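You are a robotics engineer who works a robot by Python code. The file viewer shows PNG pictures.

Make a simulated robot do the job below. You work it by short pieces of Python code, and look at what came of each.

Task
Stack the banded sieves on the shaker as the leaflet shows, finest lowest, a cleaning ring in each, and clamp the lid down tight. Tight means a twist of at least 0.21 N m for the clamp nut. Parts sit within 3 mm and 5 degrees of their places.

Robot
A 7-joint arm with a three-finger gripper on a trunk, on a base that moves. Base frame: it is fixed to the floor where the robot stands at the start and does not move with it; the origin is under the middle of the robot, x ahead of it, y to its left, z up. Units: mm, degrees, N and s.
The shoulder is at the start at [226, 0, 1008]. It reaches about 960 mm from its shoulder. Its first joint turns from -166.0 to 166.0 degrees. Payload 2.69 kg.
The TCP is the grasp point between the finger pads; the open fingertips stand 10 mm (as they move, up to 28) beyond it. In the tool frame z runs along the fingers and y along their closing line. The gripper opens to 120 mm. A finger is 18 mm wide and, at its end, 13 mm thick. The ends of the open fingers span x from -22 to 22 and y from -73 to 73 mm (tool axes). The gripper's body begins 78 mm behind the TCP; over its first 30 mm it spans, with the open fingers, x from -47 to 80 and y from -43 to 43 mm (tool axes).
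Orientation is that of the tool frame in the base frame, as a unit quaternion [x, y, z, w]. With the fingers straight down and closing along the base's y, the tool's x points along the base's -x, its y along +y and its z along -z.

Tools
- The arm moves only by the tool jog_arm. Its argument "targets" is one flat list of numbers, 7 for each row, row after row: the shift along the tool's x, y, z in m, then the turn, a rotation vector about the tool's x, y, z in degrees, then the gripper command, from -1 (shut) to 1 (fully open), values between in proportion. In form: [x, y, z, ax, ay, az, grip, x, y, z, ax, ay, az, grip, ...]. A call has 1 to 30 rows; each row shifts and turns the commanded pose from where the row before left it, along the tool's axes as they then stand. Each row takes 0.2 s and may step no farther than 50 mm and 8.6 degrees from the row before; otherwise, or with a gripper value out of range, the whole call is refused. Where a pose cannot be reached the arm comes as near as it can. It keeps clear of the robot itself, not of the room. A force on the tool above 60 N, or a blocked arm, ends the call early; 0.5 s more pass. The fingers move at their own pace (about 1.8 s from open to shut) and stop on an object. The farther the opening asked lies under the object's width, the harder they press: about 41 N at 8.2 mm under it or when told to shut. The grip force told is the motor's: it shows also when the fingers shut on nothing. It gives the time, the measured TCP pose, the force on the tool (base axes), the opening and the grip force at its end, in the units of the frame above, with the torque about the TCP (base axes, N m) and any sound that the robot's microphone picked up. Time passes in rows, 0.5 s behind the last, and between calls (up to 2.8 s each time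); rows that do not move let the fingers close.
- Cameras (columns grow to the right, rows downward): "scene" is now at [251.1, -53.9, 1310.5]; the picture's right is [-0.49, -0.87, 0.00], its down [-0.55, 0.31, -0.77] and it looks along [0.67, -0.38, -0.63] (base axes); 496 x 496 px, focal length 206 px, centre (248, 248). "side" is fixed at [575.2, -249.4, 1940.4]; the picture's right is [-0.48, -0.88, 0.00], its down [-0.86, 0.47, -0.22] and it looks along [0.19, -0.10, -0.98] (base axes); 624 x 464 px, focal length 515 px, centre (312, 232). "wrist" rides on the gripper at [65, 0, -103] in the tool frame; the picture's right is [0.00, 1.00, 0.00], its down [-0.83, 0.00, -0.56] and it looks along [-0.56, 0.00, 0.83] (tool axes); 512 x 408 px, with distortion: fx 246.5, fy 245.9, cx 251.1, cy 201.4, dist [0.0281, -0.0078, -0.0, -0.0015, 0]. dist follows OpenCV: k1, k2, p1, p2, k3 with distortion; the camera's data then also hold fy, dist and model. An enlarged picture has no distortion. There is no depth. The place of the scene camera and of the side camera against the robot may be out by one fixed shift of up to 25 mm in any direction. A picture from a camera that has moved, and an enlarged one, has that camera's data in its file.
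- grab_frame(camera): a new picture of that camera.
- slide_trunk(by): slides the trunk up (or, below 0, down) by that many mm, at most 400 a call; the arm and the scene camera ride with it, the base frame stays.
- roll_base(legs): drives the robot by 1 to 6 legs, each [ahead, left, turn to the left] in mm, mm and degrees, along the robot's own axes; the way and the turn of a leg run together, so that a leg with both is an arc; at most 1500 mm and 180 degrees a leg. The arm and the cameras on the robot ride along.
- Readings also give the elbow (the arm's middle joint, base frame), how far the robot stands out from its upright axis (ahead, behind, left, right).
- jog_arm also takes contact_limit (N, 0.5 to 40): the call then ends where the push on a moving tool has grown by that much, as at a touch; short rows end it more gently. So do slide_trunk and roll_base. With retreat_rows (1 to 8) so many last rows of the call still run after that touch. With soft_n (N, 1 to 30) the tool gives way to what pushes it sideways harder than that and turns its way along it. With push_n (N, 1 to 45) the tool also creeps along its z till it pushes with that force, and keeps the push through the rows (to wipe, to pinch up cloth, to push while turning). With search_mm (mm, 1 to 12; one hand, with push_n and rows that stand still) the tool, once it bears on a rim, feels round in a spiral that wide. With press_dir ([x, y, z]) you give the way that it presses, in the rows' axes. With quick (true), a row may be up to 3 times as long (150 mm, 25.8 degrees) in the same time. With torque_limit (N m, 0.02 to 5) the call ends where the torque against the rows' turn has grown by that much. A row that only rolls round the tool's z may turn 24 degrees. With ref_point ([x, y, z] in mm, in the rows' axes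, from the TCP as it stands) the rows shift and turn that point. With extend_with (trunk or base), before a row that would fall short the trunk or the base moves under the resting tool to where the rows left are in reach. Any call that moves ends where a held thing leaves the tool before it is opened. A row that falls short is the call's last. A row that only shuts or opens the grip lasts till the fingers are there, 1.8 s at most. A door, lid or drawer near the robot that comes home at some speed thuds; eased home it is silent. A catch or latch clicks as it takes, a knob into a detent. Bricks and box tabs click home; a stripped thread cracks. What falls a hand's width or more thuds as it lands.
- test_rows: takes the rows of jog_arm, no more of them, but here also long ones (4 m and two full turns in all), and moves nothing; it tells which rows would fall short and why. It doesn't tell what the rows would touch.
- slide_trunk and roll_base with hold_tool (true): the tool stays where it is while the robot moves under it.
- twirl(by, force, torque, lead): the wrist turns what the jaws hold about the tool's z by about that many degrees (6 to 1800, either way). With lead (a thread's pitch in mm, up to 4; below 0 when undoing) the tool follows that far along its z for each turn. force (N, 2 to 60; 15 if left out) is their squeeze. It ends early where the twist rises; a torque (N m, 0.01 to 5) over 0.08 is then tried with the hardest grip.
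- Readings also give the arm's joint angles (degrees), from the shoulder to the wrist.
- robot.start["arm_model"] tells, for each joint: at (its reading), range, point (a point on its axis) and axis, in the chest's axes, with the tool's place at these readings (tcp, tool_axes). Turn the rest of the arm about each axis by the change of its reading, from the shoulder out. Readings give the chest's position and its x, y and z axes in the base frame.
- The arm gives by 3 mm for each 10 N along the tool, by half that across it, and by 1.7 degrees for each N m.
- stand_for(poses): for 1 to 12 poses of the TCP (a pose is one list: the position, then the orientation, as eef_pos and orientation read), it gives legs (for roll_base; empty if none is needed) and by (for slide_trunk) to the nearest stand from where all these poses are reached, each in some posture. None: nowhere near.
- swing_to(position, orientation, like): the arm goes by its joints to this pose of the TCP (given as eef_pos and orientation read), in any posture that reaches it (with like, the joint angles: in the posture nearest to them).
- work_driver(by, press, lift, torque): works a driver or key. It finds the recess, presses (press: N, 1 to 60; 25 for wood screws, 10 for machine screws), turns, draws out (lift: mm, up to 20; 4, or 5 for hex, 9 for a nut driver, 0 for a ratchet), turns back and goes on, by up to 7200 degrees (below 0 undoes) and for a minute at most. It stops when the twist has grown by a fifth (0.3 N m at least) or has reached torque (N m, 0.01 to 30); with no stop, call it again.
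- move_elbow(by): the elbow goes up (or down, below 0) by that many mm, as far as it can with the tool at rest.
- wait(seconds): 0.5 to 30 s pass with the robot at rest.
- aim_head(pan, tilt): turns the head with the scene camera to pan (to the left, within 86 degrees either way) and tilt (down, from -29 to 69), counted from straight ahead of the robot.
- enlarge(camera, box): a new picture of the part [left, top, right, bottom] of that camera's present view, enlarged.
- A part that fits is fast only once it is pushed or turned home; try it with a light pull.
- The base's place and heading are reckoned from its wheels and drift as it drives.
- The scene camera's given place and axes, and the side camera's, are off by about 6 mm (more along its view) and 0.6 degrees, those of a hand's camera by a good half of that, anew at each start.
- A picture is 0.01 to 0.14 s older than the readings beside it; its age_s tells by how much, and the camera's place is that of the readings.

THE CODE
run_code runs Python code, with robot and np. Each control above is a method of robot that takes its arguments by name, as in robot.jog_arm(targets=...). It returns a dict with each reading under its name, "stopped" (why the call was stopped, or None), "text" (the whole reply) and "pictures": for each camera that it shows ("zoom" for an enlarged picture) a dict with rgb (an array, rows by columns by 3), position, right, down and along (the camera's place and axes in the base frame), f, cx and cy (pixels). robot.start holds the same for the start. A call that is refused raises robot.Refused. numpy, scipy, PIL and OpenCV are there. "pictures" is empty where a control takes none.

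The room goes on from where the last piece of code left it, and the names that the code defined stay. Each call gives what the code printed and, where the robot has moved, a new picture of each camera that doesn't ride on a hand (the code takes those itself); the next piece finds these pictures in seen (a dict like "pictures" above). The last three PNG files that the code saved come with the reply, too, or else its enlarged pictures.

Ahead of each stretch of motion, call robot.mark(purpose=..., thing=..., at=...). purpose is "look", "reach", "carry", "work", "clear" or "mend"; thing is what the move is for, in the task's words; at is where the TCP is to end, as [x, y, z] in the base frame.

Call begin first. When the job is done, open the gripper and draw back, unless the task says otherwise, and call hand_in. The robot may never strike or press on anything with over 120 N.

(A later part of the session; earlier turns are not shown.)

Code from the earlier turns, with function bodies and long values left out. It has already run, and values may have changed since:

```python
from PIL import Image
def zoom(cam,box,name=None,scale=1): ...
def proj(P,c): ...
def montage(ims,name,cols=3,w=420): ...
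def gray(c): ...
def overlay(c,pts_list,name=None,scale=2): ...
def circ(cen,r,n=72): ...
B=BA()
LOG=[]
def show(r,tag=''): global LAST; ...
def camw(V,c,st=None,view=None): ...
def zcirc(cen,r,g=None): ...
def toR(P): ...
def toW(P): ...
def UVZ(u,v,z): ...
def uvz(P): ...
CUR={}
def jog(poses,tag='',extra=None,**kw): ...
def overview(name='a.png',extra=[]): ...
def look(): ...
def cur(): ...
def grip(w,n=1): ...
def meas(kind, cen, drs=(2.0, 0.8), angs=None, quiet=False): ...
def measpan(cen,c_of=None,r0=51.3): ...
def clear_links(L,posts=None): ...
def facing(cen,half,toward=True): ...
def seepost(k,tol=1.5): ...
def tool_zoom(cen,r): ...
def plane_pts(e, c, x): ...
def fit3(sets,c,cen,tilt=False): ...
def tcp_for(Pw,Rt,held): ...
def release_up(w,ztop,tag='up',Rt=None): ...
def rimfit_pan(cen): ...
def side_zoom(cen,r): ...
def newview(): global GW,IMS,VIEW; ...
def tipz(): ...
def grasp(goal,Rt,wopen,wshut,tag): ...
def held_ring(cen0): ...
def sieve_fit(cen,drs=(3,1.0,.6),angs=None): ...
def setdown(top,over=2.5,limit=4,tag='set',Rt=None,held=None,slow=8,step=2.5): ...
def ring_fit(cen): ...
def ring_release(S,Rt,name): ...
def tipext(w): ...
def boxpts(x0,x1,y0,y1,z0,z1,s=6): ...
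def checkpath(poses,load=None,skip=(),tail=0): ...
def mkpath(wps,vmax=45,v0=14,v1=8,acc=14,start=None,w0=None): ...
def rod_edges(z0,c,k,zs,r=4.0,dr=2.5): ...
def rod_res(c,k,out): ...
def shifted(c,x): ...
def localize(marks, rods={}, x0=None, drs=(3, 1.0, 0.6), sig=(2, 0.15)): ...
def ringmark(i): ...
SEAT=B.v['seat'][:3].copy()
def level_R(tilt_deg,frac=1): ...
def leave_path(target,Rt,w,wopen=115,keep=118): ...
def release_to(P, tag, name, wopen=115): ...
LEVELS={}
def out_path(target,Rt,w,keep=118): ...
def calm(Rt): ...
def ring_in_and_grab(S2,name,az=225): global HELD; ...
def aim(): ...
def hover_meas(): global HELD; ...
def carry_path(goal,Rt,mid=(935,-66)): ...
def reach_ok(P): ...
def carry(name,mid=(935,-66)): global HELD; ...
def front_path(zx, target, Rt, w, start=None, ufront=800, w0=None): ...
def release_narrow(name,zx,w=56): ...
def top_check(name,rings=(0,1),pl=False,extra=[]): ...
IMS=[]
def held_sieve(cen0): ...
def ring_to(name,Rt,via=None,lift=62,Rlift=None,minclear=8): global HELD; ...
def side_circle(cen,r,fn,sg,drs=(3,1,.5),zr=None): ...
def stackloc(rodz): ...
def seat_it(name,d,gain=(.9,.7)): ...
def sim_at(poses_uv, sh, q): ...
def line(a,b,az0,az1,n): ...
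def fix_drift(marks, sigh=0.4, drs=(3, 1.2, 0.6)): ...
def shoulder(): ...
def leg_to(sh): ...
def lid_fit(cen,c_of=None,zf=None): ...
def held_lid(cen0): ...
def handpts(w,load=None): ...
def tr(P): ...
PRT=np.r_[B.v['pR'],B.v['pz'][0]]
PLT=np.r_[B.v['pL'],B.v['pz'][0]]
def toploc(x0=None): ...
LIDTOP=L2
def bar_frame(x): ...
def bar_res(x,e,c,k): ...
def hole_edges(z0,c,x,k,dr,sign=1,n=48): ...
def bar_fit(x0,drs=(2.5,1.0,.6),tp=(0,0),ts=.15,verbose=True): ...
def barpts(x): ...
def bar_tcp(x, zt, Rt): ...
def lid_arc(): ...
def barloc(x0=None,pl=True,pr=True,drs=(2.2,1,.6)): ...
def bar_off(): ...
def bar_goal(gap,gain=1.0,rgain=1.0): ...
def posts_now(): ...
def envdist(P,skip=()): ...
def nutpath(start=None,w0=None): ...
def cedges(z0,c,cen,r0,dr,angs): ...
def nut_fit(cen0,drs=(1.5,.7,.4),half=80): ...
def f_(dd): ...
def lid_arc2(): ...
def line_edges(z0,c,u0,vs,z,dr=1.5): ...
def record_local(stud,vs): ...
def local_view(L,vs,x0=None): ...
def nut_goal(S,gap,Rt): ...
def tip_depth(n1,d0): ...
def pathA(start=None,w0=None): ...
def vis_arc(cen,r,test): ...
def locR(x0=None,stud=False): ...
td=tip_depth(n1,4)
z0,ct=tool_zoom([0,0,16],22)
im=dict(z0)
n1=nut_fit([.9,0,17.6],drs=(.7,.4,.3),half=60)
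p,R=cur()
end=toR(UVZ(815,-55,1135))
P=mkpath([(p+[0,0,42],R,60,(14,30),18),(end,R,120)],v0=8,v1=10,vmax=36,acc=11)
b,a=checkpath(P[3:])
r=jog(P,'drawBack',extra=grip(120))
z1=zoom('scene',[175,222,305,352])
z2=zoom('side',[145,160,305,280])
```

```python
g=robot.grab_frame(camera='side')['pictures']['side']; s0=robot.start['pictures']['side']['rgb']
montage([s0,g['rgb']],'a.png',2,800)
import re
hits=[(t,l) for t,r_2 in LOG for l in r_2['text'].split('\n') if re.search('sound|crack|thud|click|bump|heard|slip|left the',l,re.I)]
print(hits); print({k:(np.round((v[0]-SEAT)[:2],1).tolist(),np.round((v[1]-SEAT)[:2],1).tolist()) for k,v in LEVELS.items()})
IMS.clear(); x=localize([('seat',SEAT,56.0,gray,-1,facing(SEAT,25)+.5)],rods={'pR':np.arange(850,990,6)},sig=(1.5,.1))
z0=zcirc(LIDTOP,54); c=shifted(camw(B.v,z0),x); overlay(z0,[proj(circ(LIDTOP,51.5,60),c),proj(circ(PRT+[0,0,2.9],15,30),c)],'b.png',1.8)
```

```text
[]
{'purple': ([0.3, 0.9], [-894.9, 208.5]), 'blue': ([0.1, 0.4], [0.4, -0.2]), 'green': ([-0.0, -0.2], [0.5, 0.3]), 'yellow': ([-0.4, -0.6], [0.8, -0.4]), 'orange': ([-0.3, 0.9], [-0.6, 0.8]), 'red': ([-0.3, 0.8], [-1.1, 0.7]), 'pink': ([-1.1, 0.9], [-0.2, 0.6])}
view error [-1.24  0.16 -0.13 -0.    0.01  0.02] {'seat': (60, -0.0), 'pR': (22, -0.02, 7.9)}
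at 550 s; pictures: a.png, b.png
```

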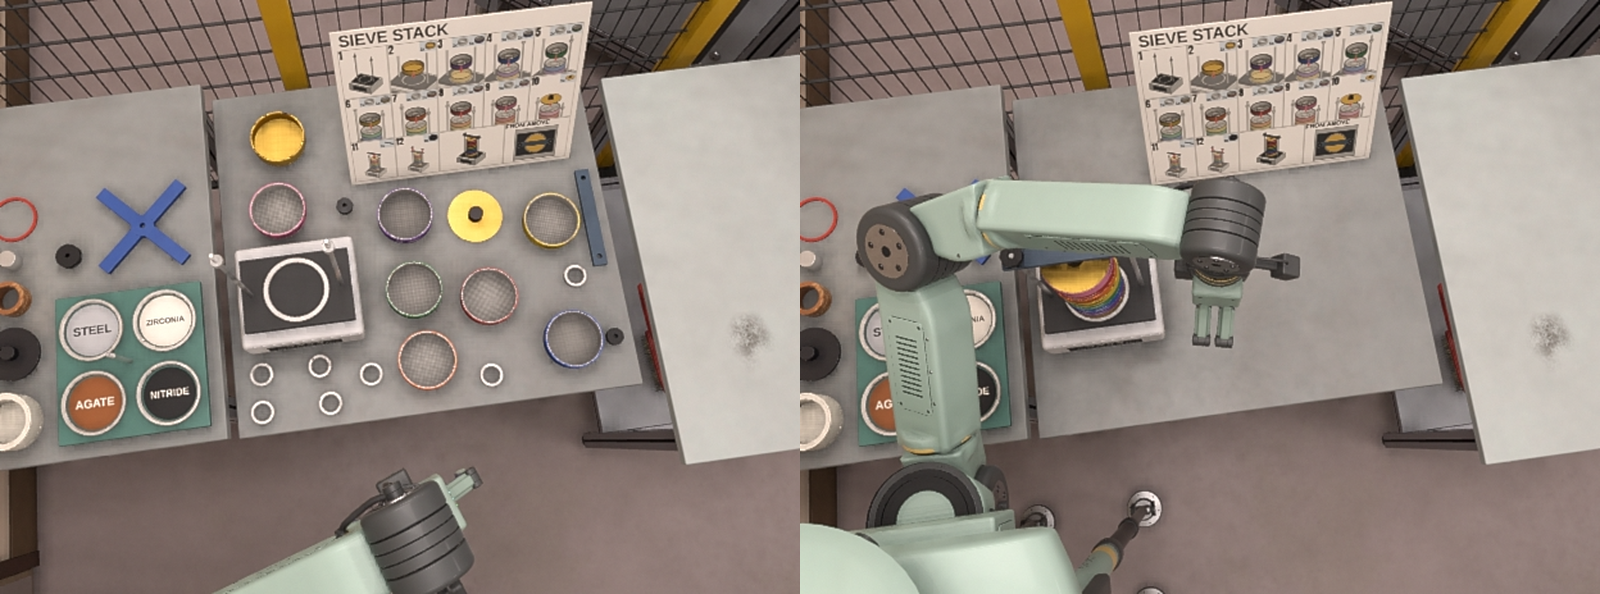

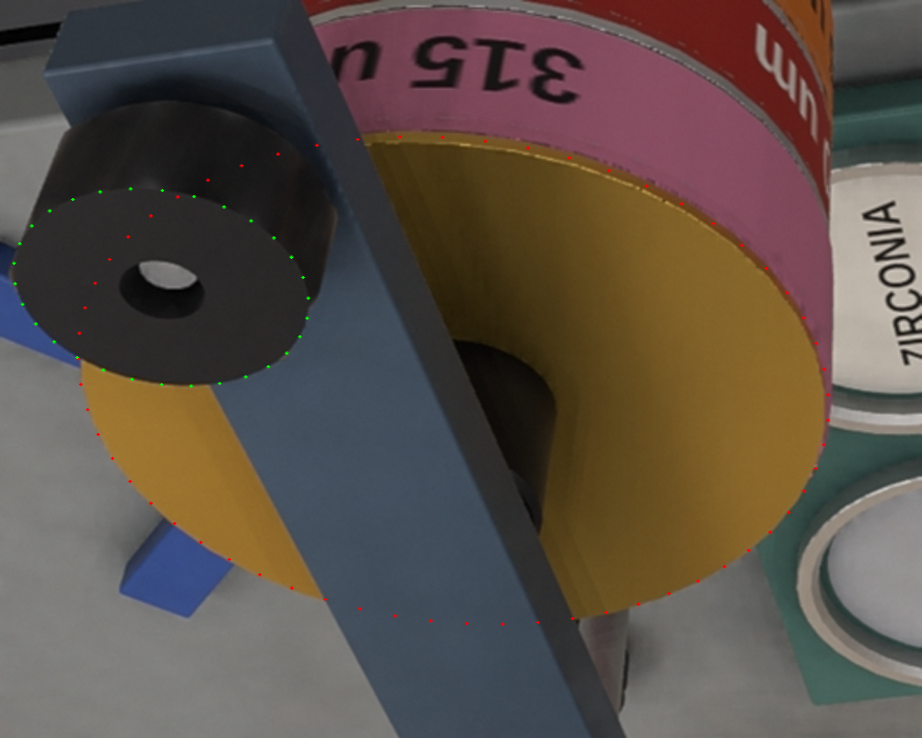

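Request:
hand_in()

```text
Handed in.
```

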